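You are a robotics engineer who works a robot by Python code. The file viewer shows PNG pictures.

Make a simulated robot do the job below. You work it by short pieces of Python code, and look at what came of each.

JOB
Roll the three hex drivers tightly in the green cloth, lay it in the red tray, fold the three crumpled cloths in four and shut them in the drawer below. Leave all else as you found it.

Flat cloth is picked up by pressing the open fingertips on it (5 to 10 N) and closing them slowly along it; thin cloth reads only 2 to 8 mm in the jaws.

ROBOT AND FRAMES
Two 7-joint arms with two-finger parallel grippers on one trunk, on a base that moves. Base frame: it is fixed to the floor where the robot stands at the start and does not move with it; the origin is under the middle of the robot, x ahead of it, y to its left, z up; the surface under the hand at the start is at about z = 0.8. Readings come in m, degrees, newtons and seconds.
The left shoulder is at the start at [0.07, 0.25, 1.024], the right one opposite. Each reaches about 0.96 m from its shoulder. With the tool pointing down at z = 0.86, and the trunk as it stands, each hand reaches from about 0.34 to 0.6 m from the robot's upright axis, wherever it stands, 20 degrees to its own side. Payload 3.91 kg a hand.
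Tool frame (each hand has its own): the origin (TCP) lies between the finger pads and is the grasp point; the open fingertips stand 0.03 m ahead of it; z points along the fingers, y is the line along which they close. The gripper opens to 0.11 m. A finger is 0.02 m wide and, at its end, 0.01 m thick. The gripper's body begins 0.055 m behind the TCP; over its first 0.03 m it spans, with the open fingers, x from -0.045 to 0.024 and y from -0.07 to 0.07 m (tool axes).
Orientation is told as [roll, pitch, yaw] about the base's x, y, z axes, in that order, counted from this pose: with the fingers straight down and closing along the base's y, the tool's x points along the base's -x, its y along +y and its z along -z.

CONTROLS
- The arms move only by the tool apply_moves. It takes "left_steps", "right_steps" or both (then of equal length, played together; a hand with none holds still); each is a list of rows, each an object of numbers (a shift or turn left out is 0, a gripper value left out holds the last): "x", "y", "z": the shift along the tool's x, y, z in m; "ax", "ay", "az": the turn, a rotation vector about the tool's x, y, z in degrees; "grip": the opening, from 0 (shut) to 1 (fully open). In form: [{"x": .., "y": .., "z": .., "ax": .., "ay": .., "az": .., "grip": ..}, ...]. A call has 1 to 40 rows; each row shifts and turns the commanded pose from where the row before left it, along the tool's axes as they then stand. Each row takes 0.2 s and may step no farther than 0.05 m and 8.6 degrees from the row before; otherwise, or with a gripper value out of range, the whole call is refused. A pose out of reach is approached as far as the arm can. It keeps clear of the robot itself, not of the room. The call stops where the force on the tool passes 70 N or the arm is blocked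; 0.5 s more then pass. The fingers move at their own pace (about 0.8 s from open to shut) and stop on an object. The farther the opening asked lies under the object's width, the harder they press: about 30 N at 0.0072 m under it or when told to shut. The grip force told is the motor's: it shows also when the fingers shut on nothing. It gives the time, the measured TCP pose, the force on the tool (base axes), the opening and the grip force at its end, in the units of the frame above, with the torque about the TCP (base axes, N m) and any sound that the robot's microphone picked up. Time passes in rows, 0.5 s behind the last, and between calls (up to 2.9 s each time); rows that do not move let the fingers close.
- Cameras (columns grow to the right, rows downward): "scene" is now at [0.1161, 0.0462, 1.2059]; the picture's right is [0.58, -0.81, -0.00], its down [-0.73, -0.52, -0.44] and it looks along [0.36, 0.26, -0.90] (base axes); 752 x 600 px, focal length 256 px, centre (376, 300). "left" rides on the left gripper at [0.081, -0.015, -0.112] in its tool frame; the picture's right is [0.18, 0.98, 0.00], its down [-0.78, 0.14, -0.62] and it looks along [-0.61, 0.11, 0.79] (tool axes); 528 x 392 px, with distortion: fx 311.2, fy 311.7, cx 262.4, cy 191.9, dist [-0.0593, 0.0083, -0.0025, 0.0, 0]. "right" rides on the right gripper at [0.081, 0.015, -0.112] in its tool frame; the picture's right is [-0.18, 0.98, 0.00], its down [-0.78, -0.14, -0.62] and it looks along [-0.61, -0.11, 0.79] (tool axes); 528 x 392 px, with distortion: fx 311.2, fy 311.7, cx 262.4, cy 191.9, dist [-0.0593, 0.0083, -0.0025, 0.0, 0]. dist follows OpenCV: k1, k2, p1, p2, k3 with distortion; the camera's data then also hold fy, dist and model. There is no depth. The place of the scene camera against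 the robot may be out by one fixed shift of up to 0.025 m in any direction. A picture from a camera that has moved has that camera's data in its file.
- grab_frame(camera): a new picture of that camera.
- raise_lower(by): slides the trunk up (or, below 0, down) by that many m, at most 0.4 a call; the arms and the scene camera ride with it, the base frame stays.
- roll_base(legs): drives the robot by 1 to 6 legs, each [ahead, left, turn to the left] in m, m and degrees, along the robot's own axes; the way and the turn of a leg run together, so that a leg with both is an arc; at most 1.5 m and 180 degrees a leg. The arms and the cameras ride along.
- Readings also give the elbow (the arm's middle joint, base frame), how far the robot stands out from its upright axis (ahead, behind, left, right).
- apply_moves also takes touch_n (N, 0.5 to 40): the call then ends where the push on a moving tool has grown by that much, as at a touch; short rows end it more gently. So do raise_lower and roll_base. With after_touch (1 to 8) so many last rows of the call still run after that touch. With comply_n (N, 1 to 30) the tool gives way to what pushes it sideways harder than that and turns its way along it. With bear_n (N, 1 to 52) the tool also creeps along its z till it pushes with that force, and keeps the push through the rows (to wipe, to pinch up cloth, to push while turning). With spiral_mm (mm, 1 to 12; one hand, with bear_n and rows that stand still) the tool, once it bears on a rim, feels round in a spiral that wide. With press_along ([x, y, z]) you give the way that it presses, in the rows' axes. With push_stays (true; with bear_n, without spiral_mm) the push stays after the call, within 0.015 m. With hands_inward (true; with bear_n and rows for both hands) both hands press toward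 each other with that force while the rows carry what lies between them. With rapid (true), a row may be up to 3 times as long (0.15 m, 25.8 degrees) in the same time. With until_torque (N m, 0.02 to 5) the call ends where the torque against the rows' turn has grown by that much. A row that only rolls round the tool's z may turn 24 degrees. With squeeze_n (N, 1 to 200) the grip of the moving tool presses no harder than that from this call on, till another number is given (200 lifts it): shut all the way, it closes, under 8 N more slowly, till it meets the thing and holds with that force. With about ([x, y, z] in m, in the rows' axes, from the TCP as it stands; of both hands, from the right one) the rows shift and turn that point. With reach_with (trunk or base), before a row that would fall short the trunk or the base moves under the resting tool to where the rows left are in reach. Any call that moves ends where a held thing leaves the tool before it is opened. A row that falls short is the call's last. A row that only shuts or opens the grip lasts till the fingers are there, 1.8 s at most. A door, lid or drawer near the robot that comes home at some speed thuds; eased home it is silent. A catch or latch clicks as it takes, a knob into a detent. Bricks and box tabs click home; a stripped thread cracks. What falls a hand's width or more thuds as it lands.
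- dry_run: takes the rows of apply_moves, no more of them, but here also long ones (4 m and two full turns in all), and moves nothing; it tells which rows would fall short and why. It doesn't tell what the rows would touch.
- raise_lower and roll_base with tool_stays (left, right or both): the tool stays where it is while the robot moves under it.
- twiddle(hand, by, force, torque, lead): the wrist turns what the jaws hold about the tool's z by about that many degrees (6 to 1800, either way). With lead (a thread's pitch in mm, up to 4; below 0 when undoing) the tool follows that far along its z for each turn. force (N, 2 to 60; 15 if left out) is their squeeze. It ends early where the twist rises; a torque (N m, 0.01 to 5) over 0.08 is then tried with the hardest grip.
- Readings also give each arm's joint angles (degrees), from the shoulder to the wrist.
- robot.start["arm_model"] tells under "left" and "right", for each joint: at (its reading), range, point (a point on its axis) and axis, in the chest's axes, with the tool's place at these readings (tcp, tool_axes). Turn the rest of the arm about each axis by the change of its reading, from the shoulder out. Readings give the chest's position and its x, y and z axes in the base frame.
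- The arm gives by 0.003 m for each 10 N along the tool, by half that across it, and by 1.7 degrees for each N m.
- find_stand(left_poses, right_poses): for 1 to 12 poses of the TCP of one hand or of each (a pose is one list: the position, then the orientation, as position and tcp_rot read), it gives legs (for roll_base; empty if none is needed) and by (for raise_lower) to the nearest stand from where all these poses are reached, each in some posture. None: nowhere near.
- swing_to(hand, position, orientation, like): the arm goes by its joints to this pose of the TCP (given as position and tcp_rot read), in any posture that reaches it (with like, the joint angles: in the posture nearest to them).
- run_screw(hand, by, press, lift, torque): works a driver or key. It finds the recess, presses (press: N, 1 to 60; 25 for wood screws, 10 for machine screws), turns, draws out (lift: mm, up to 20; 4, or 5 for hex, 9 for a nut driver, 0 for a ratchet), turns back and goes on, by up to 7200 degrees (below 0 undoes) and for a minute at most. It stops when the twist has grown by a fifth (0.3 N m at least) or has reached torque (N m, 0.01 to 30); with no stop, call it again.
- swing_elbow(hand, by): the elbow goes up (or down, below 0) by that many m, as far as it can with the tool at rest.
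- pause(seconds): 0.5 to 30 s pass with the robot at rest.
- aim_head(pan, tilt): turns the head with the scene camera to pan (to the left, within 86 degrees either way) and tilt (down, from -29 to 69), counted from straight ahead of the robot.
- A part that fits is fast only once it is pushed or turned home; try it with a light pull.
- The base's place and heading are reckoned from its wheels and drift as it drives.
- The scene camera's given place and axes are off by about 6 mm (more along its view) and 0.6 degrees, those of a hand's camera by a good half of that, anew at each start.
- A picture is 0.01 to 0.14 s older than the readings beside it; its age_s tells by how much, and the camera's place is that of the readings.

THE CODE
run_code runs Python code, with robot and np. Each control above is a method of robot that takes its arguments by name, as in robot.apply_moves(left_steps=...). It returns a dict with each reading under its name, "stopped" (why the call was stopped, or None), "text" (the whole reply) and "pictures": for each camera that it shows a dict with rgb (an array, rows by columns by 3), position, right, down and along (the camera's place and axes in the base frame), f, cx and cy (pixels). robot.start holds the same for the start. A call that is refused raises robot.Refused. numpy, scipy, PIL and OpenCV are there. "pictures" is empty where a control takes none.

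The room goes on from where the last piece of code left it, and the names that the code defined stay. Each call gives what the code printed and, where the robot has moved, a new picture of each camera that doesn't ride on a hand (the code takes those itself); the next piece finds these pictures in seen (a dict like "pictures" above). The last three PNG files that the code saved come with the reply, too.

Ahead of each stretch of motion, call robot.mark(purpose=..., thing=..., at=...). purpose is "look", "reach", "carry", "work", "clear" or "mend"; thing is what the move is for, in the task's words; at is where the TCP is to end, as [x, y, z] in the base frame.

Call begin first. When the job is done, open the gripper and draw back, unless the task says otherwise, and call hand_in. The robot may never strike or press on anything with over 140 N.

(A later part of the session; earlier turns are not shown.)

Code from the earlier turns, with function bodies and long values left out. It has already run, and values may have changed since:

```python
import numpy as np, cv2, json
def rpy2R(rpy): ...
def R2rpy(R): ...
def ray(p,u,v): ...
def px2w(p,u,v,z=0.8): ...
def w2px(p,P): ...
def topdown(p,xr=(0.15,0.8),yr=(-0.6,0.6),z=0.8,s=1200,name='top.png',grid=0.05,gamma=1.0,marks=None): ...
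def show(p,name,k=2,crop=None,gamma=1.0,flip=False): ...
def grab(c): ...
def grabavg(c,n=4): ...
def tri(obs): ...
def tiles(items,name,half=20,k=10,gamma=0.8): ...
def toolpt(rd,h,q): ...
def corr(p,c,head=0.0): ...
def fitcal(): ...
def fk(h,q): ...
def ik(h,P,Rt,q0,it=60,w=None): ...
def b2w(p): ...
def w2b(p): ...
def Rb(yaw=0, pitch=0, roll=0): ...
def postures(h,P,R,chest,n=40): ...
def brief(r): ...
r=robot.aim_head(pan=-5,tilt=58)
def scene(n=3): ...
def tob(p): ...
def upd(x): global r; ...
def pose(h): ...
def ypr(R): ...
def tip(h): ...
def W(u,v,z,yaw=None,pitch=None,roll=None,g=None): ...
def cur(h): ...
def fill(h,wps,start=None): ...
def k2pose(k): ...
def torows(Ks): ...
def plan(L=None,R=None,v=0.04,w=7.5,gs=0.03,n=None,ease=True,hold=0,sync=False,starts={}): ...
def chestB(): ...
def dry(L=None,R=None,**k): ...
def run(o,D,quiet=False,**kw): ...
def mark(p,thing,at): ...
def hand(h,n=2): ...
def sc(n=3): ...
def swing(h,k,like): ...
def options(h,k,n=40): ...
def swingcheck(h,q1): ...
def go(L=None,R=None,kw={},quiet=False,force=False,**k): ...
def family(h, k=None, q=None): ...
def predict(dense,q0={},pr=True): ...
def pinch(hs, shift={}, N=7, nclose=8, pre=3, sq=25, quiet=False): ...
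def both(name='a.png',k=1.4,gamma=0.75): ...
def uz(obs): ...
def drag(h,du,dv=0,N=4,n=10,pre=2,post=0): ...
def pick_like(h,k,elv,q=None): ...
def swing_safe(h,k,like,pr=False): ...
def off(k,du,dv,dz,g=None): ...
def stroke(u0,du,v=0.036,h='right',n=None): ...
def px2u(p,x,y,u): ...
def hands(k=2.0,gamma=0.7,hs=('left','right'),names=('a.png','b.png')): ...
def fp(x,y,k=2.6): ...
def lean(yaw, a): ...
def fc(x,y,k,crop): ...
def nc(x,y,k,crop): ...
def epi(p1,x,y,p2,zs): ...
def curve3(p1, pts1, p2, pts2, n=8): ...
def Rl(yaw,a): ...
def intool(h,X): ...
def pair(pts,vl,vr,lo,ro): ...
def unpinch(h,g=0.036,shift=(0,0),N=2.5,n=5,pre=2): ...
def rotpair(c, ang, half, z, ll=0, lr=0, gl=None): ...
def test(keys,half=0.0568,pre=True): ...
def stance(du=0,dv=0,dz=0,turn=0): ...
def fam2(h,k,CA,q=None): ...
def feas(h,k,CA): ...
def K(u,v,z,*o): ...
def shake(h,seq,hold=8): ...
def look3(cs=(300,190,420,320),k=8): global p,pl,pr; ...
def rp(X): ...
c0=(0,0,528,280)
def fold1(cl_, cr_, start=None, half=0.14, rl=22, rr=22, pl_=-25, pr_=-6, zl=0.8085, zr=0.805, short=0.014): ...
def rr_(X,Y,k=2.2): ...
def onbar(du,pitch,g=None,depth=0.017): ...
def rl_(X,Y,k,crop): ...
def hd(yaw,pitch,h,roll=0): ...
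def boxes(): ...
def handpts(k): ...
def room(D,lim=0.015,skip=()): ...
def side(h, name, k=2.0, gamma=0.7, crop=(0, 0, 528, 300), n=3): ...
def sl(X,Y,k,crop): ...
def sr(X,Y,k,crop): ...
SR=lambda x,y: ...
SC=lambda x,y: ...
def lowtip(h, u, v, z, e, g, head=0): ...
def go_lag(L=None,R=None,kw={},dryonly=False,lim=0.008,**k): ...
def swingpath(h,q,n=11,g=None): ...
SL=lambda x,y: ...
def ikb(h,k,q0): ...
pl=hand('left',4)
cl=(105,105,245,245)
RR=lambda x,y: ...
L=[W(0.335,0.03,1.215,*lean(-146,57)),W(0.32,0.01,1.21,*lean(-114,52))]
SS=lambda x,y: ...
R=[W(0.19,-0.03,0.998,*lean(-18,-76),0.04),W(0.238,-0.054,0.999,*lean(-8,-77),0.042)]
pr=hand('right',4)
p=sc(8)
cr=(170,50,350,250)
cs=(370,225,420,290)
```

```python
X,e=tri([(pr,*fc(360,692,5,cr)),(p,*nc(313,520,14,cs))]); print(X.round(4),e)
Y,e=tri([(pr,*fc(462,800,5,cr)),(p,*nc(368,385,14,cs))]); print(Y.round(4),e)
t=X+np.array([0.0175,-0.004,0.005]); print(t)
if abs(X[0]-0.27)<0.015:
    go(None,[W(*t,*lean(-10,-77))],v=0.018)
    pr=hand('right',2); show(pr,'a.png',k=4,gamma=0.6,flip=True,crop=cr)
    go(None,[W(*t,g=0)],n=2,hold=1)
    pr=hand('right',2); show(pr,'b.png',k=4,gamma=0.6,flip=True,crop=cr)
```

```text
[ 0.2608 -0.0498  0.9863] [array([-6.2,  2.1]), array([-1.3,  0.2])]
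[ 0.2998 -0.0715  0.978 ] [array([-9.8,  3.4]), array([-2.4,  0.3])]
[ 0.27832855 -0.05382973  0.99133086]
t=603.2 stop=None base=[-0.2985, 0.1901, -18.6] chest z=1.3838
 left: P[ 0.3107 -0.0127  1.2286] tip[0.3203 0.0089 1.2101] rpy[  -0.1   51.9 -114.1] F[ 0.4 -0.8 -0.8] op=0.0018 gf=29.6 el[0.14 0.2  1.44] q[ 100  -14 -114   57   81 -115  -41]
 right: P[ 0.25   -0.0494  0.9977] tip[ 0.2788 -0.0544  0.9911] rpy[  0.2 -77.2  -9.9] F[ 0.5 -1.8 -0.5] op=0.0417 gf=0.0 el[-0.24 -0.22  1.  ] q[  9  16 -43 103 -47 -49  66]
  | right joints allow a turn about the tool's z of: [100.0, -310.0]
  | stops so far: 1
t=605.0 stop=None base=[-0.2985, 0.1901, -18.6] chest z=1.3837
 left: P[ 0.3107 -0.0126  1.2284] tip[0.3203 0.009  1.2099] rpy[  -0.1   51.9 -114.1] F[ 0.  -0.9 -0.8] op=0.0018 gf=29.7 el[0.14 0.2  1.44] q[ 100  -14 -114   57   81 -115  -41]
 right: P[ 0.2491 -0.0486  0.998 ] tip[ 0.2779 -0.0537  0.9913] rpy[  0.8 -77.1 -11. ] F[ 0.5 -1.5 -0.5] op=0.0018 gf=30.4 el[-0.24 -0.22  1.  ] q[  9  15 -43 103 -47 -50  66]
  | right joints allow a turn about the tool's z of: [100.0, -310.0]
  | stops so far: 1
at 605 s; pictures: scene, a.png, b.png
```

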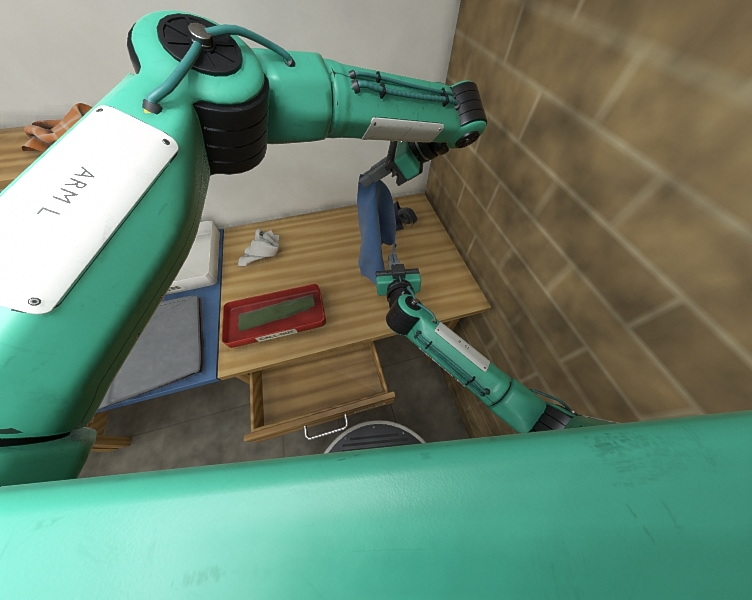

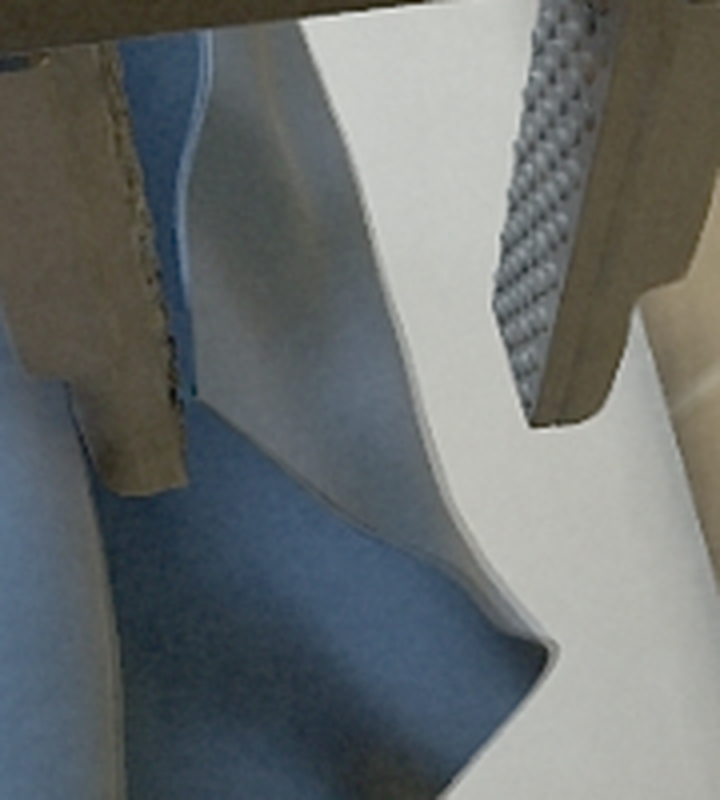

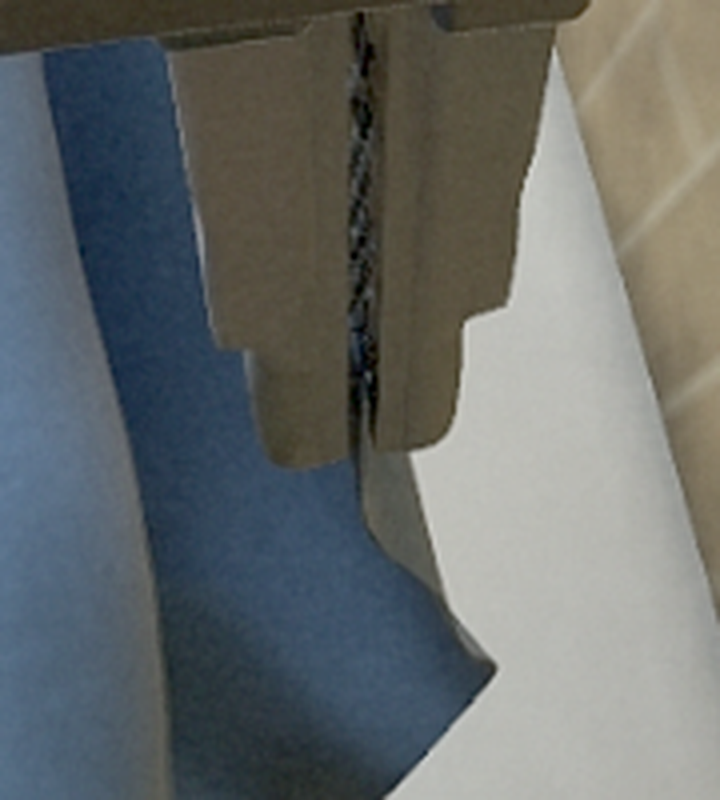

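```python
print(cur('left').round(2),cur('right').round(2))
L=[W(0.36,0.05,1.165,-155,-32,20),W(0.39,0.10,1.105,-180,-28,0)]
R=[W(0.185,0.01,1.025,-2,-55,0),W(0.133,0.105,1.105,0,-36,0)]
o,D=dry(L,R,sync=True,v=0.025)
print(np.linalg.norm(D['left'][:,:3]-D['right'][:,:3],axis=1).round(3)); room(D)
mark('work','blue cloth',[0.39,0.10,1.105])
go(L,R,sync=True,v=0.025,hold=8)
look3((270,170,420,330),6)
```

```text
[   0.32    0.01    1.21 -125.86  -27.39   45.98    0.  ] [  0.28  -0.05   0.99  -2.48 -76.9   -9.92   0.  ]
13 rows: every row is in reach
 model left err 0.0002 elbow v 0.19 0.43 zmin 1.43 j6 114 end [0.18 0.43 1.43] [  99.   21. -115.   90.   69.  -64.  -91.]
 model right err 0.0 elbow v -0.25 -0.1 zmin 1.0 j6 114 end [-0.15 -0.1   1.01] [  20.   -4.  -51.  125.  -12. -114.   36.]
  shelf distance 0.385
[0.231 0.23  0.227 0.225 0.225 0.226 0.227 0.229 0.232 0.235 0.24  0.247
 0.253 0.257]
  left {}
  right {}
  hands apart 0.144 7
t=612.9 stop=None base=[-0.2985, 0.1901, -18.6] chest z=1.3837
 left: P[0.3758 0.101  1.1316] tip[0.3899 0.1011 1.1051] rpy[  -0.1   28.  -180. ] F[-0.  -0.6 -0.2] op=0.0018 gf=30.3 el[0.18 0.43 1.43] q[  98   21 -114   90   68  -66  -91]
 right: P[0.1153 0.1043 1.1296] tip[0.1328 0.1044 1.1053] rpy[ -0.2 -35.8   0.6] F[ 0.5 -0.9 -0.7] op=0.0018 gf=29.8 el[-0.15 -0.1   1.01] q[  20   -3  -51  126  -11 -114   36]
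  | left joints allow a turn about the tool's z of: [80.0, -330.0]
  | right joints allow a turn about the tool's z of: [20.0, -320.0]
  | stops so far: 1
at 614 s; pictures: scene, a.png, b.png, c.png
```

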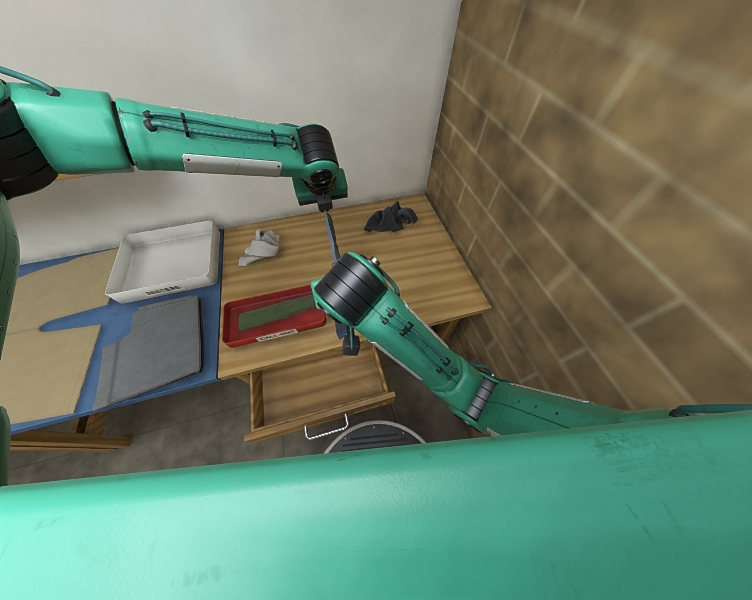

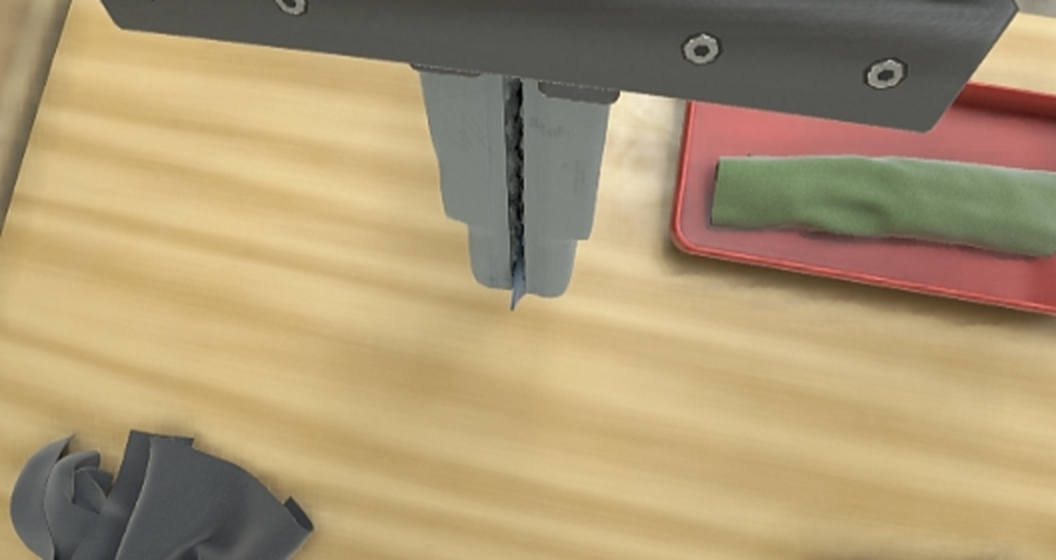

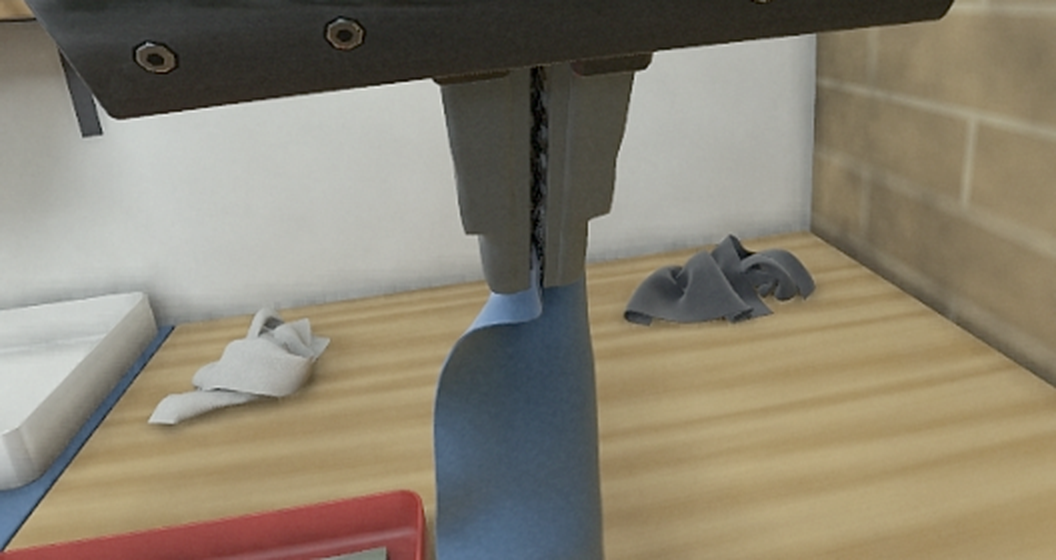

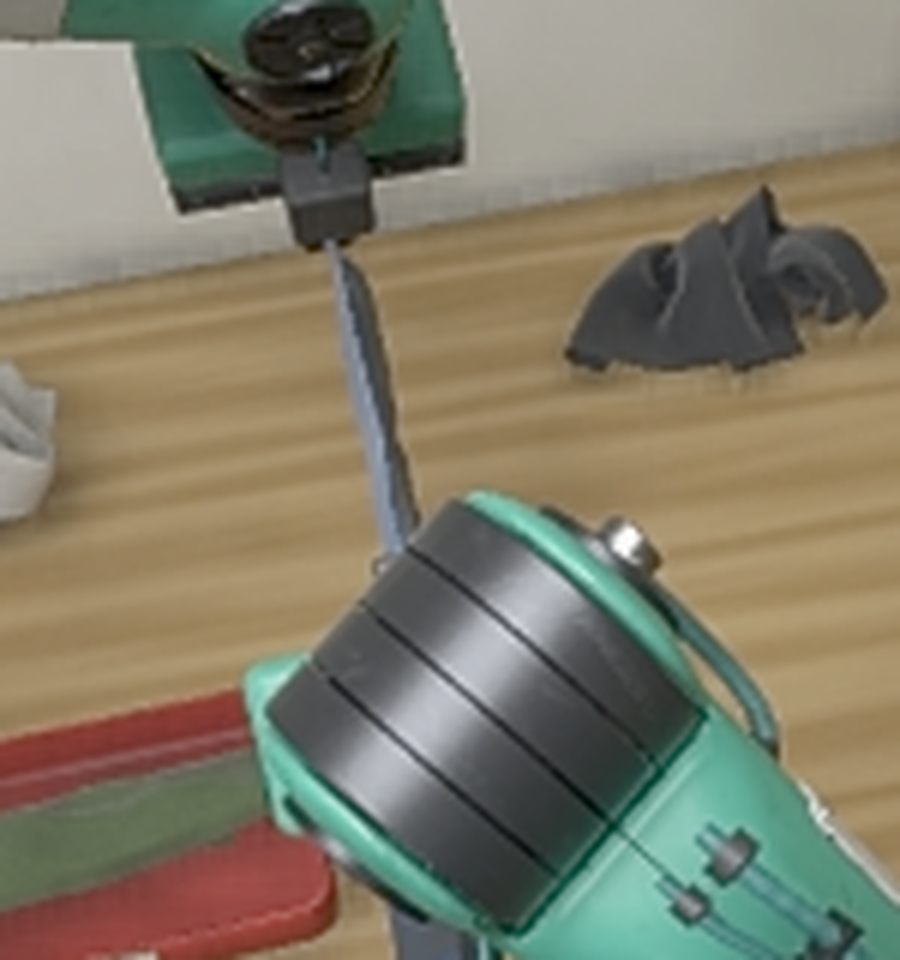

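```python
pts=[(0.108,1.088),(0.086,1.064),(0.042,1.043),(-0.002,1.002),(-0.04,0.95)]
rpit=[-35,-31,-26,-19,-12]
L=[W(0.389,v_,z_,-180,-27,0) for v_,z_ in pts]
R=[W(0.129,v_,z_,0,pp,0) for (v_,z_),pp in zip(pts,rpit)]
o,D=dry(L,R,sync=True,v=0.014)
mark('work','blue cloth',[0.389,-0.04,0.95])
go(L,R,sync=True,v=0.014,hold=2)
look3((290,190,450,360),5.5)
topdown(p,(0.05,0.45),(-0.15,0.25),0.803,2400,'c.png',0.025,0.8);
```

```text
18 rows: every row is in reach
 model left err 0.0002 elbow v 0.27 0.44 zmin 1.31 j6 65 end [0.17 0.27 1.31] [  80.   -3. -116.   59.   65.  -59.  -93.]
 model right err 0.0002 elbow v -0.19 -0.1 zmin 1.0 j6 114 end [-0.21 -0.19  1.  ] [  12.   10.  -32.  115.   11. -109.   26.]
  shelf distance 0.372
t=618.3 stop=None base=[-0.2985, 0.1901, -18.6] chest z=1.3843
 left: P[ 0.3752 -0.0397  0.9769] tip[ 0.3889 -0.0395  0.9502] rpy[  -0.3   27.1 -180. ] F[ 0.1 -0.8 -0.3] op=0.0018 gf=30.2 el[0.17 0.27 1.31] q[  81   -2 -116   59   64  -59  -92]
 right: P[ 0.1219 -0.0399  0.979 ] tip[ 0.1282 -0.0399  0.9497] rpy[  0.  -12.   -0.1] F[ 0.3 -0.2  0. ] op=0.0018 gf=30.6 el[-0.22 -0.19  1.  ] q[  12   10  -32  116   11 -109   26]
  | left joints allow a turn about the tool's z of: [80.0, -300.0]
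  | right joints allow a turn about the tool's z of: [70.0, -280.0]
  | stops so far: 1
at 618 s; pictures: scene, a.png, b.png, c.png
```

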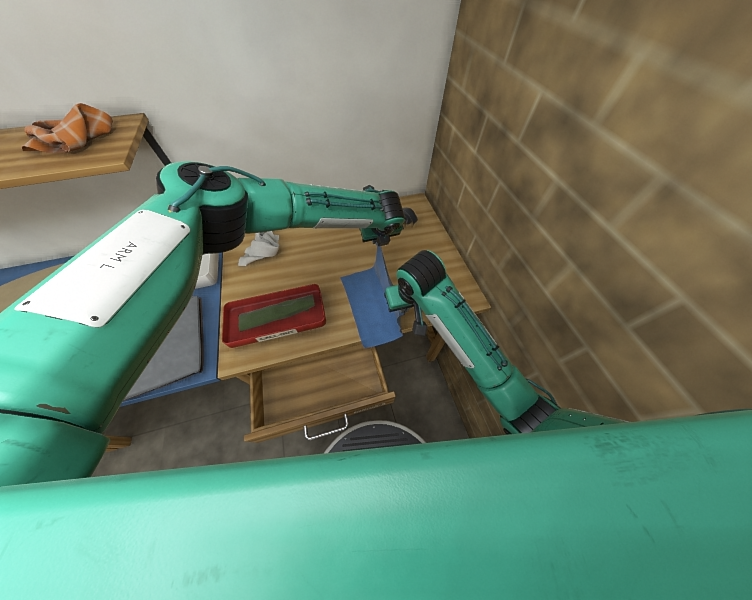

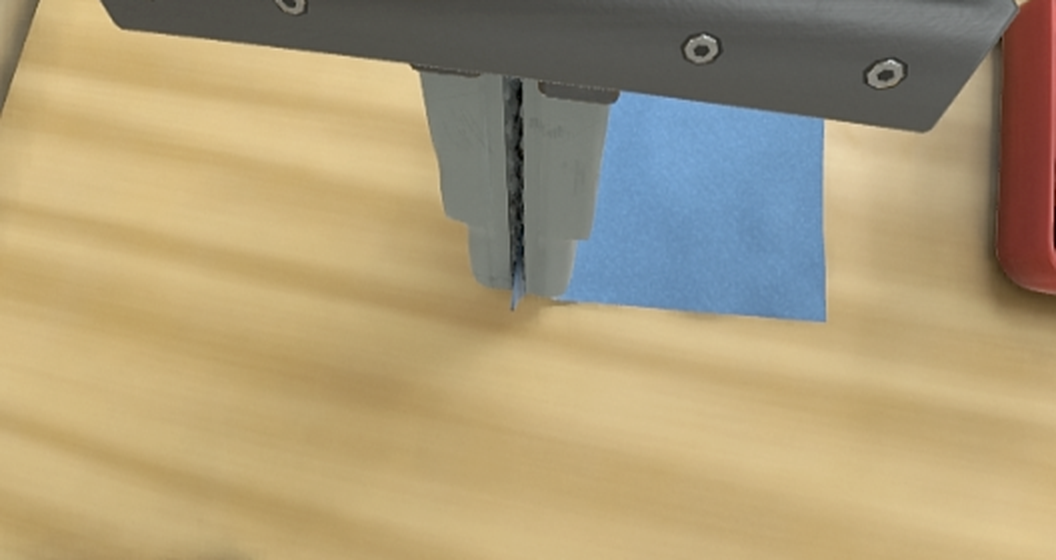

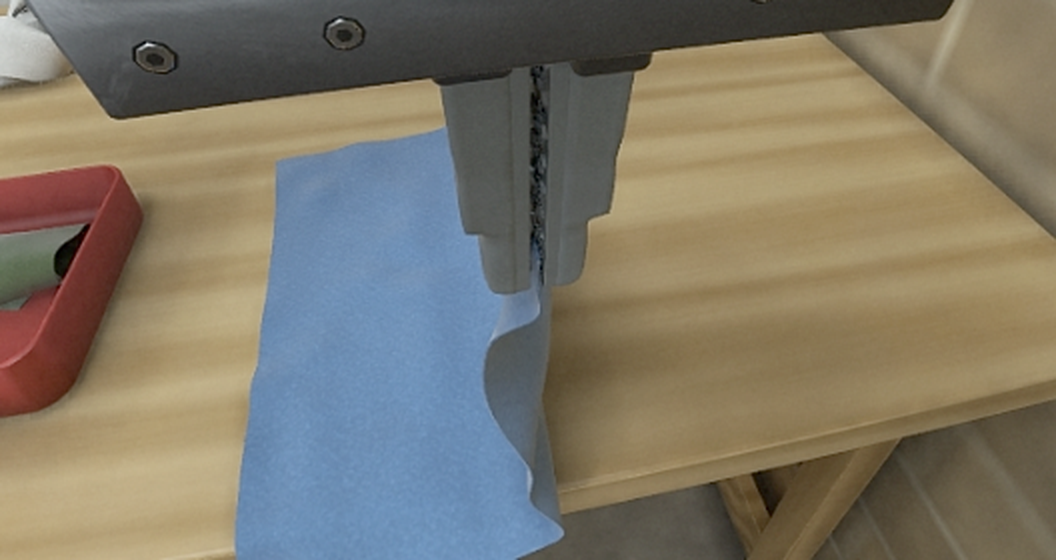

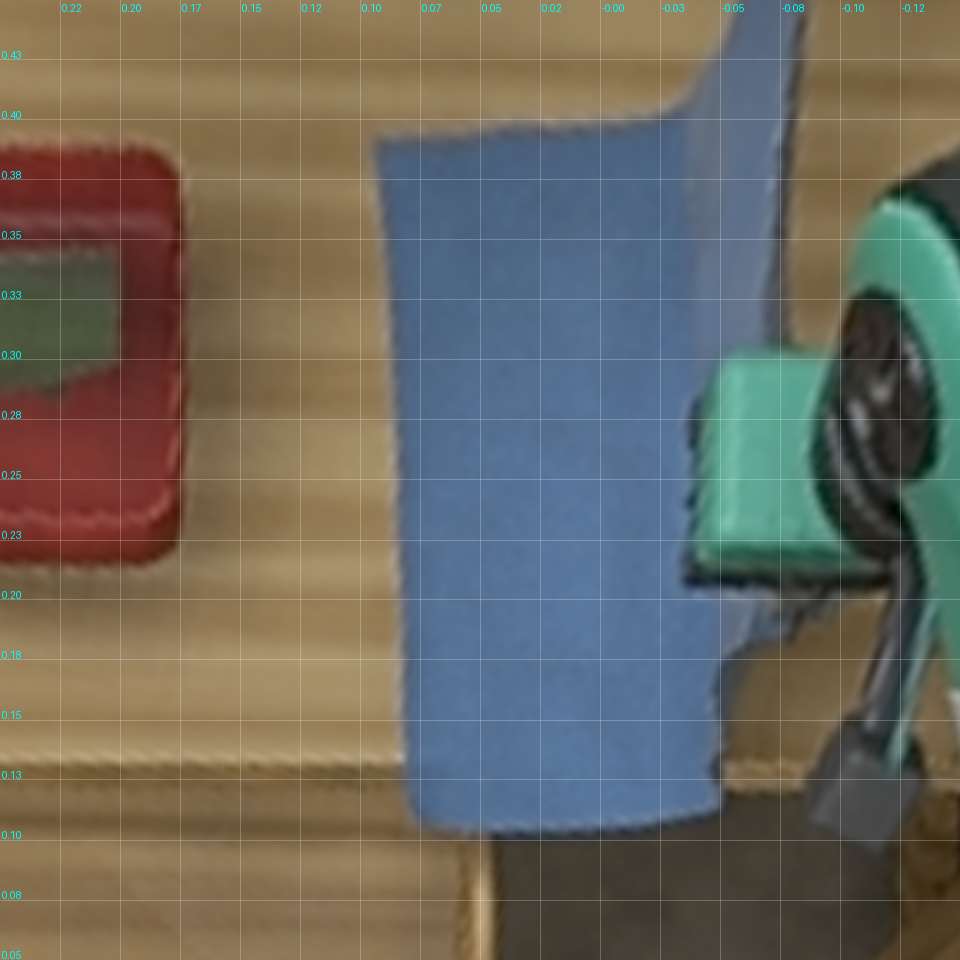

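```python
print('far',px2w(pl,*fc(826,321,2,c0),0.803).round(4),'edge',px2w(pr,*fc(237,545,2,c0),0.803).round(4))
L,R,nn=fold1((0.378,0.093),(0.115,0.082),half=0.146,rl=18,rr=22,pl_=-22,zl=0.815,zr=0.808,short=0.021)
L=[W(0.387,-0.05,0.935,-179,-25,0)]+L; R=[W(0.125,-0.06,0.935,1,-11,0)]+R
o,D=dry(L,R,sync=True,v=0.016); room(D,0.02)
mark('work','blue cloth (first fold)',[0.379,0.072,0.815])
go(L,R,sync=True,v=0.016,hold=1)
look3((290,190,450,360),5.5)
topdown(p,(0.05,0.45),(-0.15,0.25),0.803,2400,'c.png',0.025,0.8);
```

```text
far [0.3875 0.0926 0.803 ] edge [0.131  0.0879 0.803 ]
15 rows: every row is in reach
 model left err 0.0002 elbow v 0.26 0.4 zmin 1.23 j6 59 end [0.16 0.4  1.23] [  68.   16. -116.   64.   59.  -29.  -97.]
 model right err 0.0002 elbow v -0.21 -0.1 zmin 1.0 j6 109 end [-0.18 -0.1   1.  ] [  14.   -3.  -52.   83.  -11. -105.   37.]
  shelf distance 0.36
  left {'fingers/bench': (0.0077, 15)}
  right {'fingers/bench': (0.0069, 15)}
  hands apart 0.1 1
t=622.5 stop=None base=[-0.2985, 0.1901, -18.6] chest z=1.3831
 left: P[0.3686 0.0815 0.8414] tip[0.3793 0.0723 0.8149] rpy[  18.8   21.1 -177.5] F[-0.1 -0.2  0.2] op=0.0018 gf=29.7 el[0.16 0.4  1.24] q[  69   16 -116   64   59  -30  -96]
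 right: P[0.1131 0.0726 0.8362] tip[0.116  0.0614 0.8085] rpy[-22.1  -5.    2.3] F[0.6 0.6 2.1] op=0.0018 gf=30.0 el[-0.19 -0.1   1.  ] q[  14   -2  -52   84  -11 -105   37]
  | left joints allow a turn about the tool's z of: [100.0, -330.0]
  | right joints allow a turn about the tool's z of: [50.0, -260.0]
  | stops so far: 1
at 622 s; pictures: scene, a.png, b.png, c.png
```

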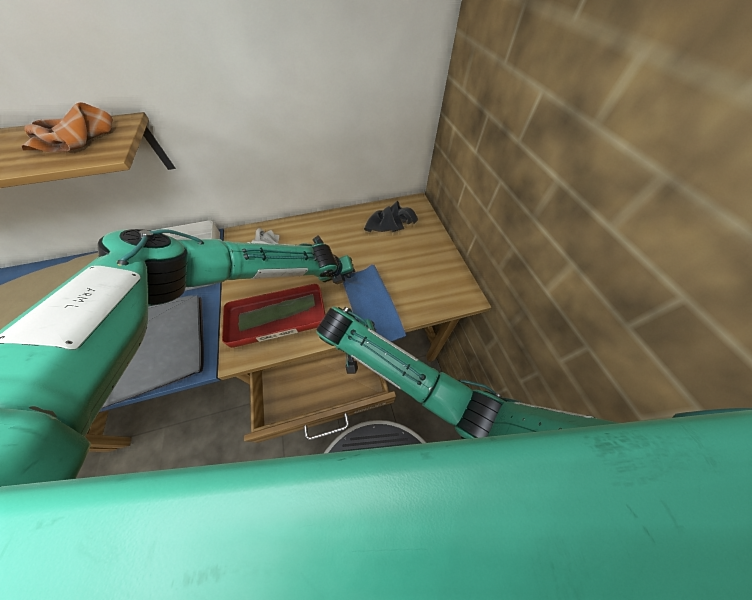

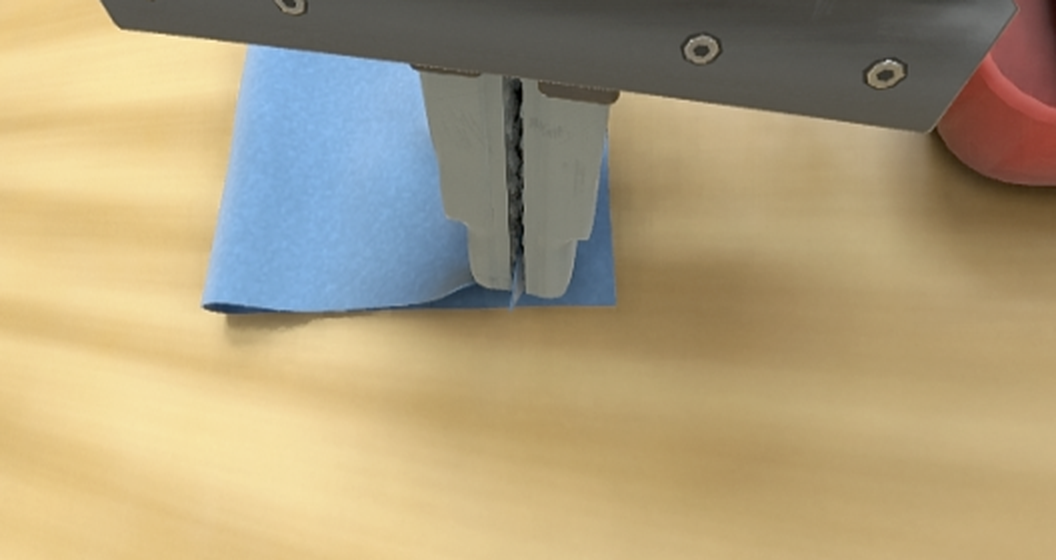

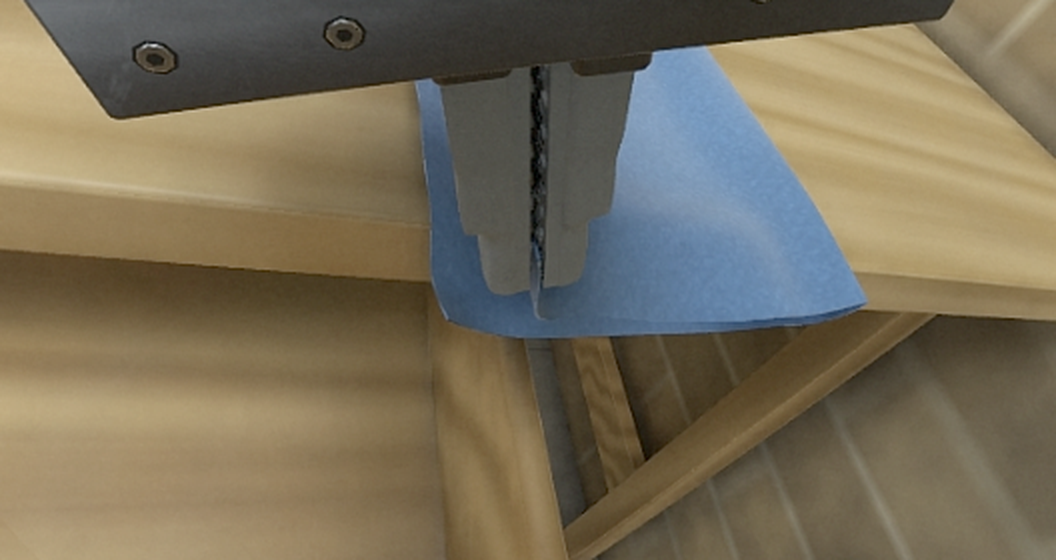

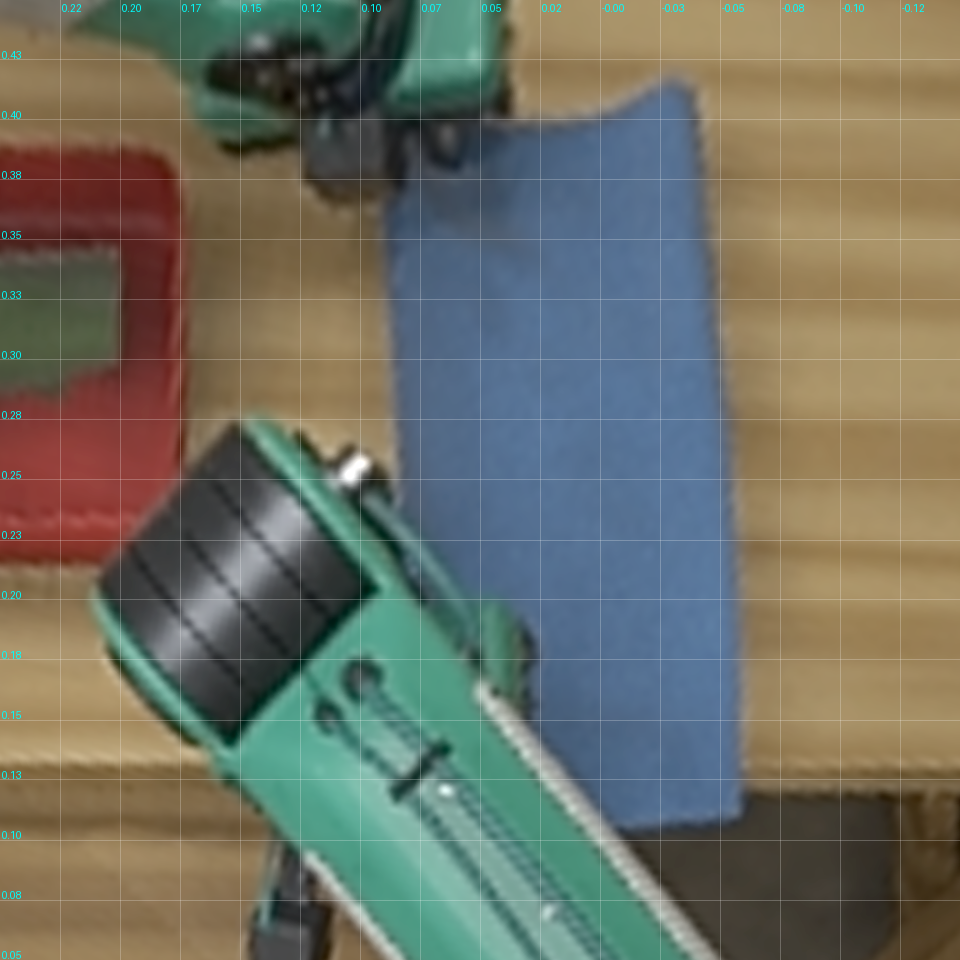

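```python
L=[W(0.379,0.077,0.816,g=0.012),W(0.378,0.094,0.821,g=0.02),W(0.37,0.102,0.86,None,-24,-12,0.03),W(0.30,0.14,0.93,-145,-30,-10,0.04)]
R=[W(0.1155,0.066,0.8095,g=0.014),W(0.114,0.084,0.813,g=0.024),W(0.095,0.08,0.845,12,-12,-15,0.035),W(0.06,0.025,0.87,35,-28,-5,0.05)]
o,D=dry(L,R,sync=True,v=0.025,gs=0.007); room(D,0.012)
mark('clear','blue cloth',[0.30,0.14,0.93])
go(L,R,sync=True,v=0.025,gs=0.007,quiet=True)
kr=[0.065,-0.047,0.83,*hd(90,-63,3),0.05]
q,e=pick_like('right',kr,-0.17,[-26,17,-26,108,-40,-22,-42]); print(q.round(),e.round(2))
mark('reach','blue cloth (end of the strip)',kr[:3])
swing_safe('right',kr,q)
L=[W(0.17,0.135,0.92,-118,-42,-8,0.045),W(0.065,0.082,0.838,*hd(-90,-60,-8),0.05)]
o,D=dry(L,None); D['right']=[cur('right')]*len(D['left']); room(D,0.02)
go(L,None,v=0.035,hold=1)
cl=(100,0,440,280); pl=side('left','a.png',3,0.7,cl); pr=side('right','b.png',3,0.7,cl)
p=sc(6); topdown(p,(0.05,0.45),(-0.15,0.25),0.803,2400,'c.png',0.025,0.8);
```

```text
13 rows: every row is in reach
 model left err 0.0002 elbow v 0.4 0.51 zmin 1.23 j6 59 end [0.15 0.51 1.27] [  71.   33. -107.  101.   34.  -59.  -46.]
 model right err 0.0002 elbow v -0.25 -0.09 zmin 0.99 j6 106 end [-0.26 -0.25  1.01] [  9.  21. -61. 117.  -8. -89.  19.]
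  shelf distance 0.343
  left {'body/roll': (0.0092, 5), 'fingers/bench': (0.0069, 3)}
  right {'fingers/bench': (0.0065, 3)}
  hands apart 0.106 0
[-26.  14. -26. 108. -42. -21. -42.] [-0.47 -0.17  1.03]
swing: tip z min 0.83 u 0.06 0.1 v -0.05 0.03 elbow v -0.26 z 1.0
Traceback (most recent call last):
  File "code244", line 9, in <module>
    swing_safe('right',kr,q)
    ~~~~~~~~~~^^^^^^^^^^^^^^
  File "code48", line 11, in swing_safe
    if E[:,1].min()<ELMIN or T[:,2].min()<min(T[0,2],T[-1,2])-0.012: raise Exception('swing guard')
                                                                     ^^^^^^^^^^^^^^^^^^^^^^^^^^^^^^
Exception: swing guard
at 626 s; pictures: scene
```

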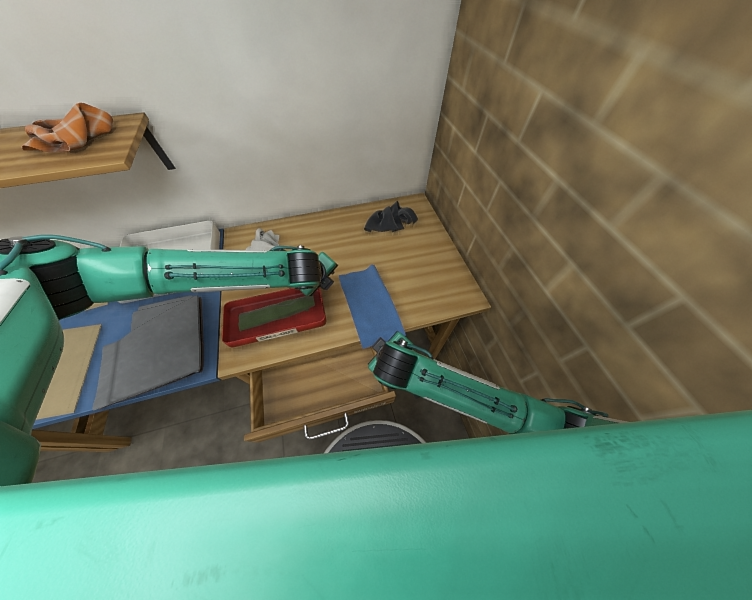

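```python
C,A=chestB(); q0=np.array(r['right_joint angles'])
ev=[(C+A@fk('right',q0+(q-q0)*t)[2][3])[1].round(3) for t in np.linspace(0,1,8)]; print(ev)
if min(ev)>=ev[0]-0.004 and ev[0]>-0.27:
    swing('right',kr,q)
    L=[W(0.17,0.135,0.92,-118,-42,-8,0.045),W(0.065,0.082,0.838,*hd(-90,-60,-8),0.05)]
    o,D=dry(L,None); D['right']=[cur('right')]*len(D['left']); room(D,0.02)
    go(L,None,v=0.035,hold=1)
    cl=(100,0,440,280); pl=side('left','a.png',3,0.7,cl); pr=side('right','b.png',3,0.7,cl)
    p=sc(6); topdown(p,(0.05,0.45),(-0.15,0.25),0.803,2400,'c.png',0.025,0.8);
```

```text
[np.float64(-0.255), np.float64(-0.244), np.float64(-0.232), np.float64(-0.22), np.float64(-0.208), np.float64(-0.197), np.float64(-0.185), np.float64(-0.174)]
t=627.8 stop=None base=[-0.2985, 0.1901, -18.6] chest z=1.3834
 left: P[0.2851 0.1457 0.9545] tip[0.2999 0.1403 0.929 ] rpy[  25.9   18.8 -143.6] F[ 0.1 -0.7 -0.1] op=0.0396 gf=0.0 el[0.14 0.52 1.26] q[  71   33 -106  102   33  -59  -47]
 right: P[ 0.0386 -0.0484  0.8428] tip[ 0.0652 -0.047   0.829 ] rpy[-62.7   0.2  93. ] F[ 0.5 -1.1 -0.6] op=0.0489 gf=0.0 el[-0.47 -0.17  1.03] q[-26  14 -26 108 -42 -22 -42]
  | stops so far: 1
10 rows: every row is in reach
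 model left err 0.0 elbow v 0.44 0.52 zmin 1.06 j6 96 end [0.01 0.44 1.06] [  33.   17. -109.  101.  -30.  -96.   20.]
  shelf distance 0.361
  left {}
  right {}
  hands apart 0.048 10
t=630.2 stop=None base=[-0.2985, 0.1901, -18.6] chest z=1.384
 left: P[0.0388 0.0845 0.8538] tip[0.0646 0.0808 0.8388] rpy[ 60.1  -0.  -98.2] F[-0.1 -0.6  0.1] op=0.0486 gf=0.1 el[0.01 0.44 1.05] q[  33   17 -109  102  -30  -96   20]
 right: P[ 0.0383 -0.0492  0.8431] tip[ 0.0649 -0.0479  0.8293] rpy[-62.7   0.1  92.9] F[ 0.7 -1.  -0.7] op=0.0489 gf=0.1 el[-0.47 -0.17  1.03] q[-26  14 -26 108 -42 -22 -42]
  | left joints allow a turn about the tool's z of: [230.0, -190.0]
  | stops so far: 1
at 630 s; pictures: scene, a.png, b.png, c.png
```

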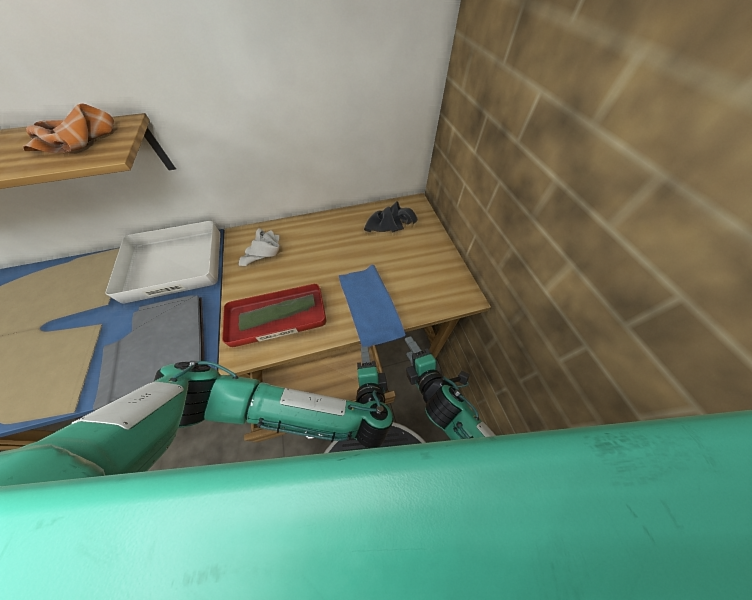

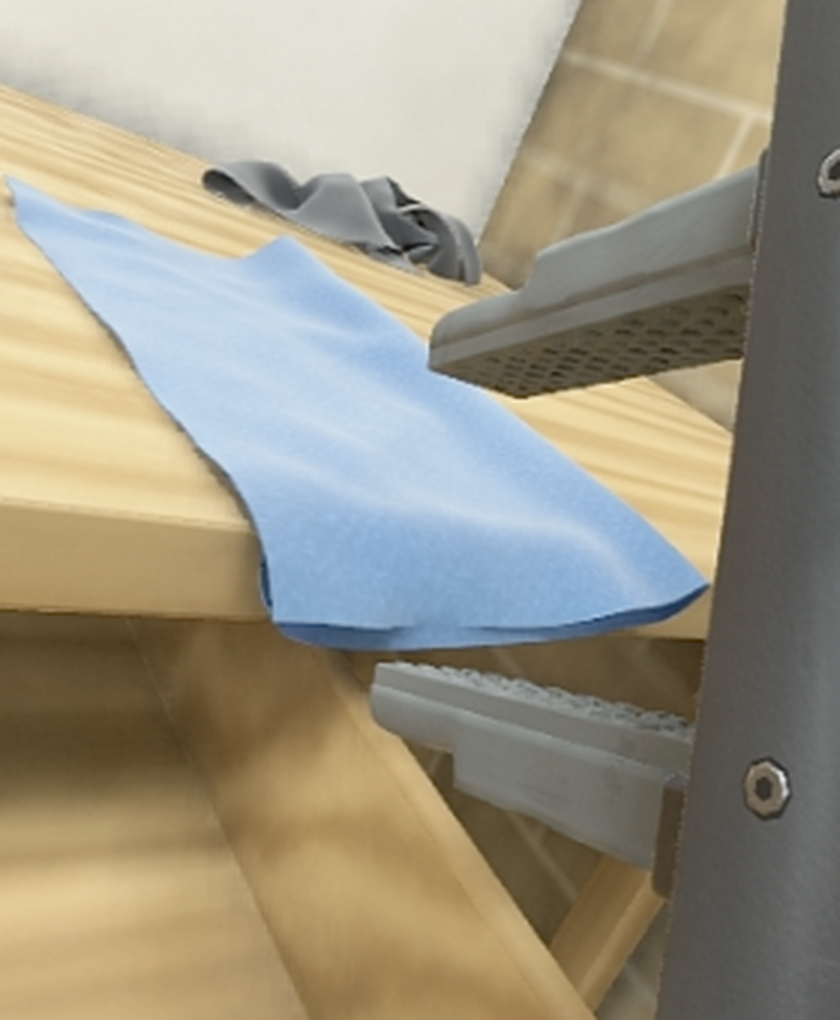

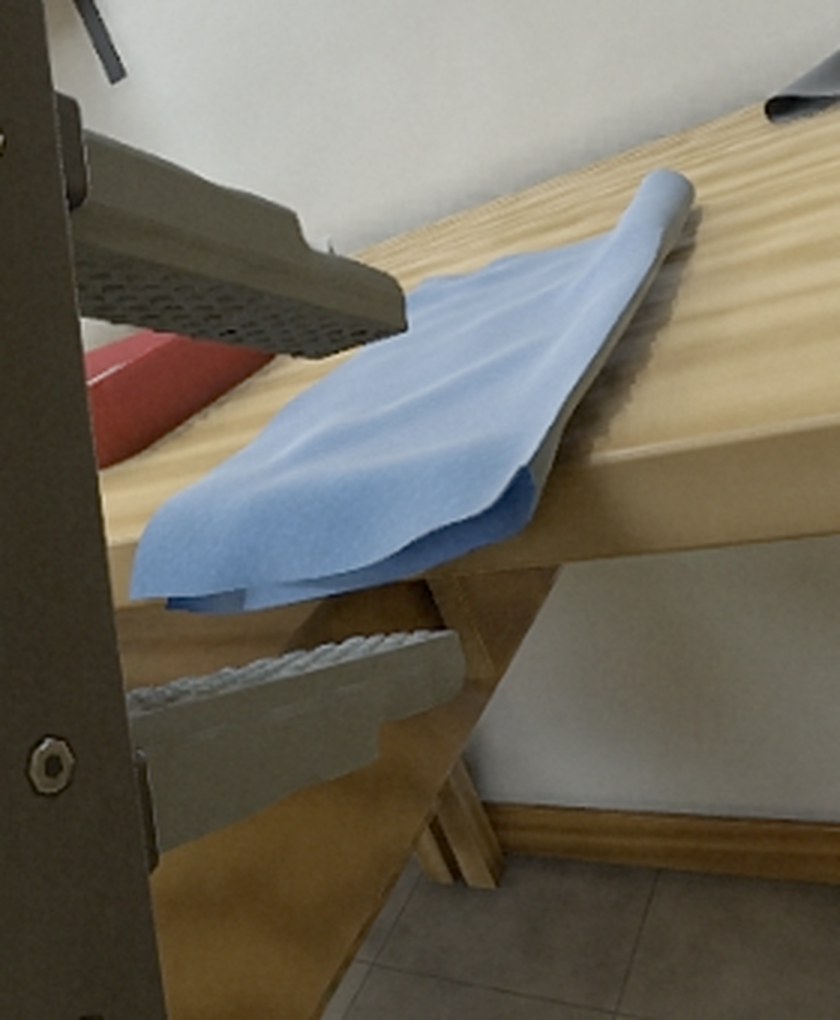

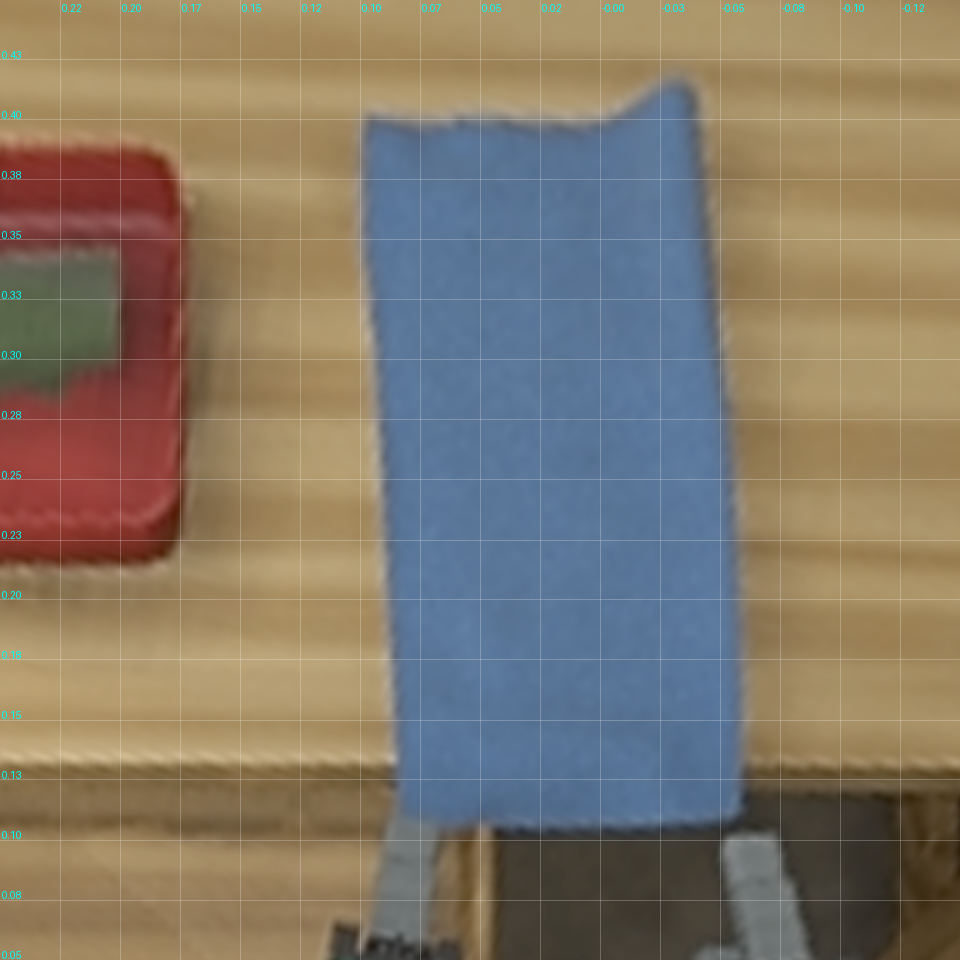

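```python
SL=lambda x,y:(pl,*sl(x,y,3,cl)); SR=lambda x,y:(pr,*sr(x,y,3,cl))
print('top corner',tri([SL(273,622),SR(131,598)]))
print('low corner',tri([SL(283,636),SR(167,608)]))
print('fold end',tri([SL(709,585),SR(528,467)]),tri([SL(690,605),SR(530,520)]))
print('low hem',curve3(pr,[sr(*a,3,cl) for a in [(210,612),(300,603),(400,580),(490,545)]],pl,[sl(*a,3,cl) for a in [(283,636),(370,650),(500,645),(600,632),(670,615)]],4).round(3))
for s,nm in ((SR(700,438),'R top edge'),(SR(700,548),'R under'),(SL(150,515),'L top edge'),(SL(150,617),'L under')): print(nm,px2u(*s,0.131).round(4))
print('far end',tri([SL(6,176),(p,*w2px(p,np.array([0.401,0.097,0.803])))]),tri([SR(665,170),SL(287,237)]))
```

```text
top corner (array([0.10204462, 0.08275836, 0.7934421 ]), [array([-0.5, -0.1]), array([-0.4, -0. ])])
low corner (array([0.10713179, 0.07579154, 0.78616227]), [array([-0.8, -0.1]), array([-0.6, -0. ])])
fold end (array([ 0.10030852, -0.05432408,  0.81411778]), [array([-1.1, -0.2]), array([-1.7,  0.2])]) (array([ 0.09996241, -0.05127408,  0.80450359]), [array([-3. , -0.5]), array([-4.6,  0.5])])
low hem [[ 0.103  0.055  0.786  1.465]
 [ 0.116  0.031  0.778  0.036]
 [ 0.113 -0.004  0.783  0.013]
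 [ 0.11  -0.034  0.792  0.098]]
R top edge [ 0.131  -0.0788  0.7999]
R under [ 0.131  -0.0717  0.7733]
L top edge [0.131  0.1032 0.801 ]
L under [0.131  0.0957 0.7745]
far end (array([0.39397574, 0.09667082, 0.81173986]), [array([ 0.3, -0.6]), array([ 0.2, -0. ])]) (array([ 0.39313379, -0.02541054,  0.82462383]), [array([-0.8,  0.2]), array([-0.7, -0.2])])
at 630 s; pictures: none, as the robot has not moved
```

```python
vl,vr=0.069,-0.042
La=[lowtip('left',0.09,vl+0.005,0.786,28,0.05,-8),lowtip('left',0.1255,vl,0.772,28,0.05,-8)]
Ra=[lowtip('right',0.09,vr-0.002,0.793,28,0.054,3),lowtip('right',0.1255,vr,0.779,28,0.054,3)]
o,D=dry(La,Ra,v=0.016,sync=True); room(D)
mark('reach','blue cloth (end of the strip)',[0.122,0.013,0.803])
go(La,Ra,v=0.016,sync=True,hold=1)
pl=side('left','a.png',3,0.7,cl); pr=side('right','b.png',3,0.7,cl)
```

```text
7 rows: every row is in reach
 model left err 0.0001 elbow v 0.42 0.44 zmin 1.06 j6 96 end [0.02 0.42 1.06] [  35.   15. -107.   87.  -29.  -85.   24.]
 model right err 0.0001 elbow v -0.18 -0.17 zmin 1.0 j6 24 end [-0.39 -0.17  1.  ] [-14.  12. -29.  97. -38. -23. -43.]
  shelf distance 0.515
  left {'body/drawer right': (0.0072, 7), 'fingers/drawer right': (0.0057, 7), 'fingers/bench': (0.0041, 7)}
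  right {'fingers/bench': (0.005, 7)}
  hands apart 0.028 7
t=632.2 stop=None base=[-0.2985, 0.1901, -18.6] chest z=1.3837
 left: P[0.1102 0.0714 0.8085] tip[0.1365 0.0678 0.7943] rpy[ 61.8  -0.1 -97.6] F[-0.2 -0.4  0.4] op=0.0486 gf=0.1 el[0.02 0.42 1.06] q[  36   14 -108   88  -29  -86   24]
 right: P[ 0.1124 -0.0424  0.8174] tip[ 0.1389 -0.041   0.8034] rpy[-62.2  -0.1  93. ] F[ 0.5 -1.5 -0.5] op=0.0519 gf=0.1 el[-0.4  -0.17  1.  ] q[-15  12 -29  97 -38 -23 -43]
  | left joints allow a turn about the tool's z of: [230.0, -190.0]
  | right joints allow a turn about the tool's z of: [130.0, -220.0]
  | stops so far: 1
at 632 s; pictures: scene, a.png, b.png
```

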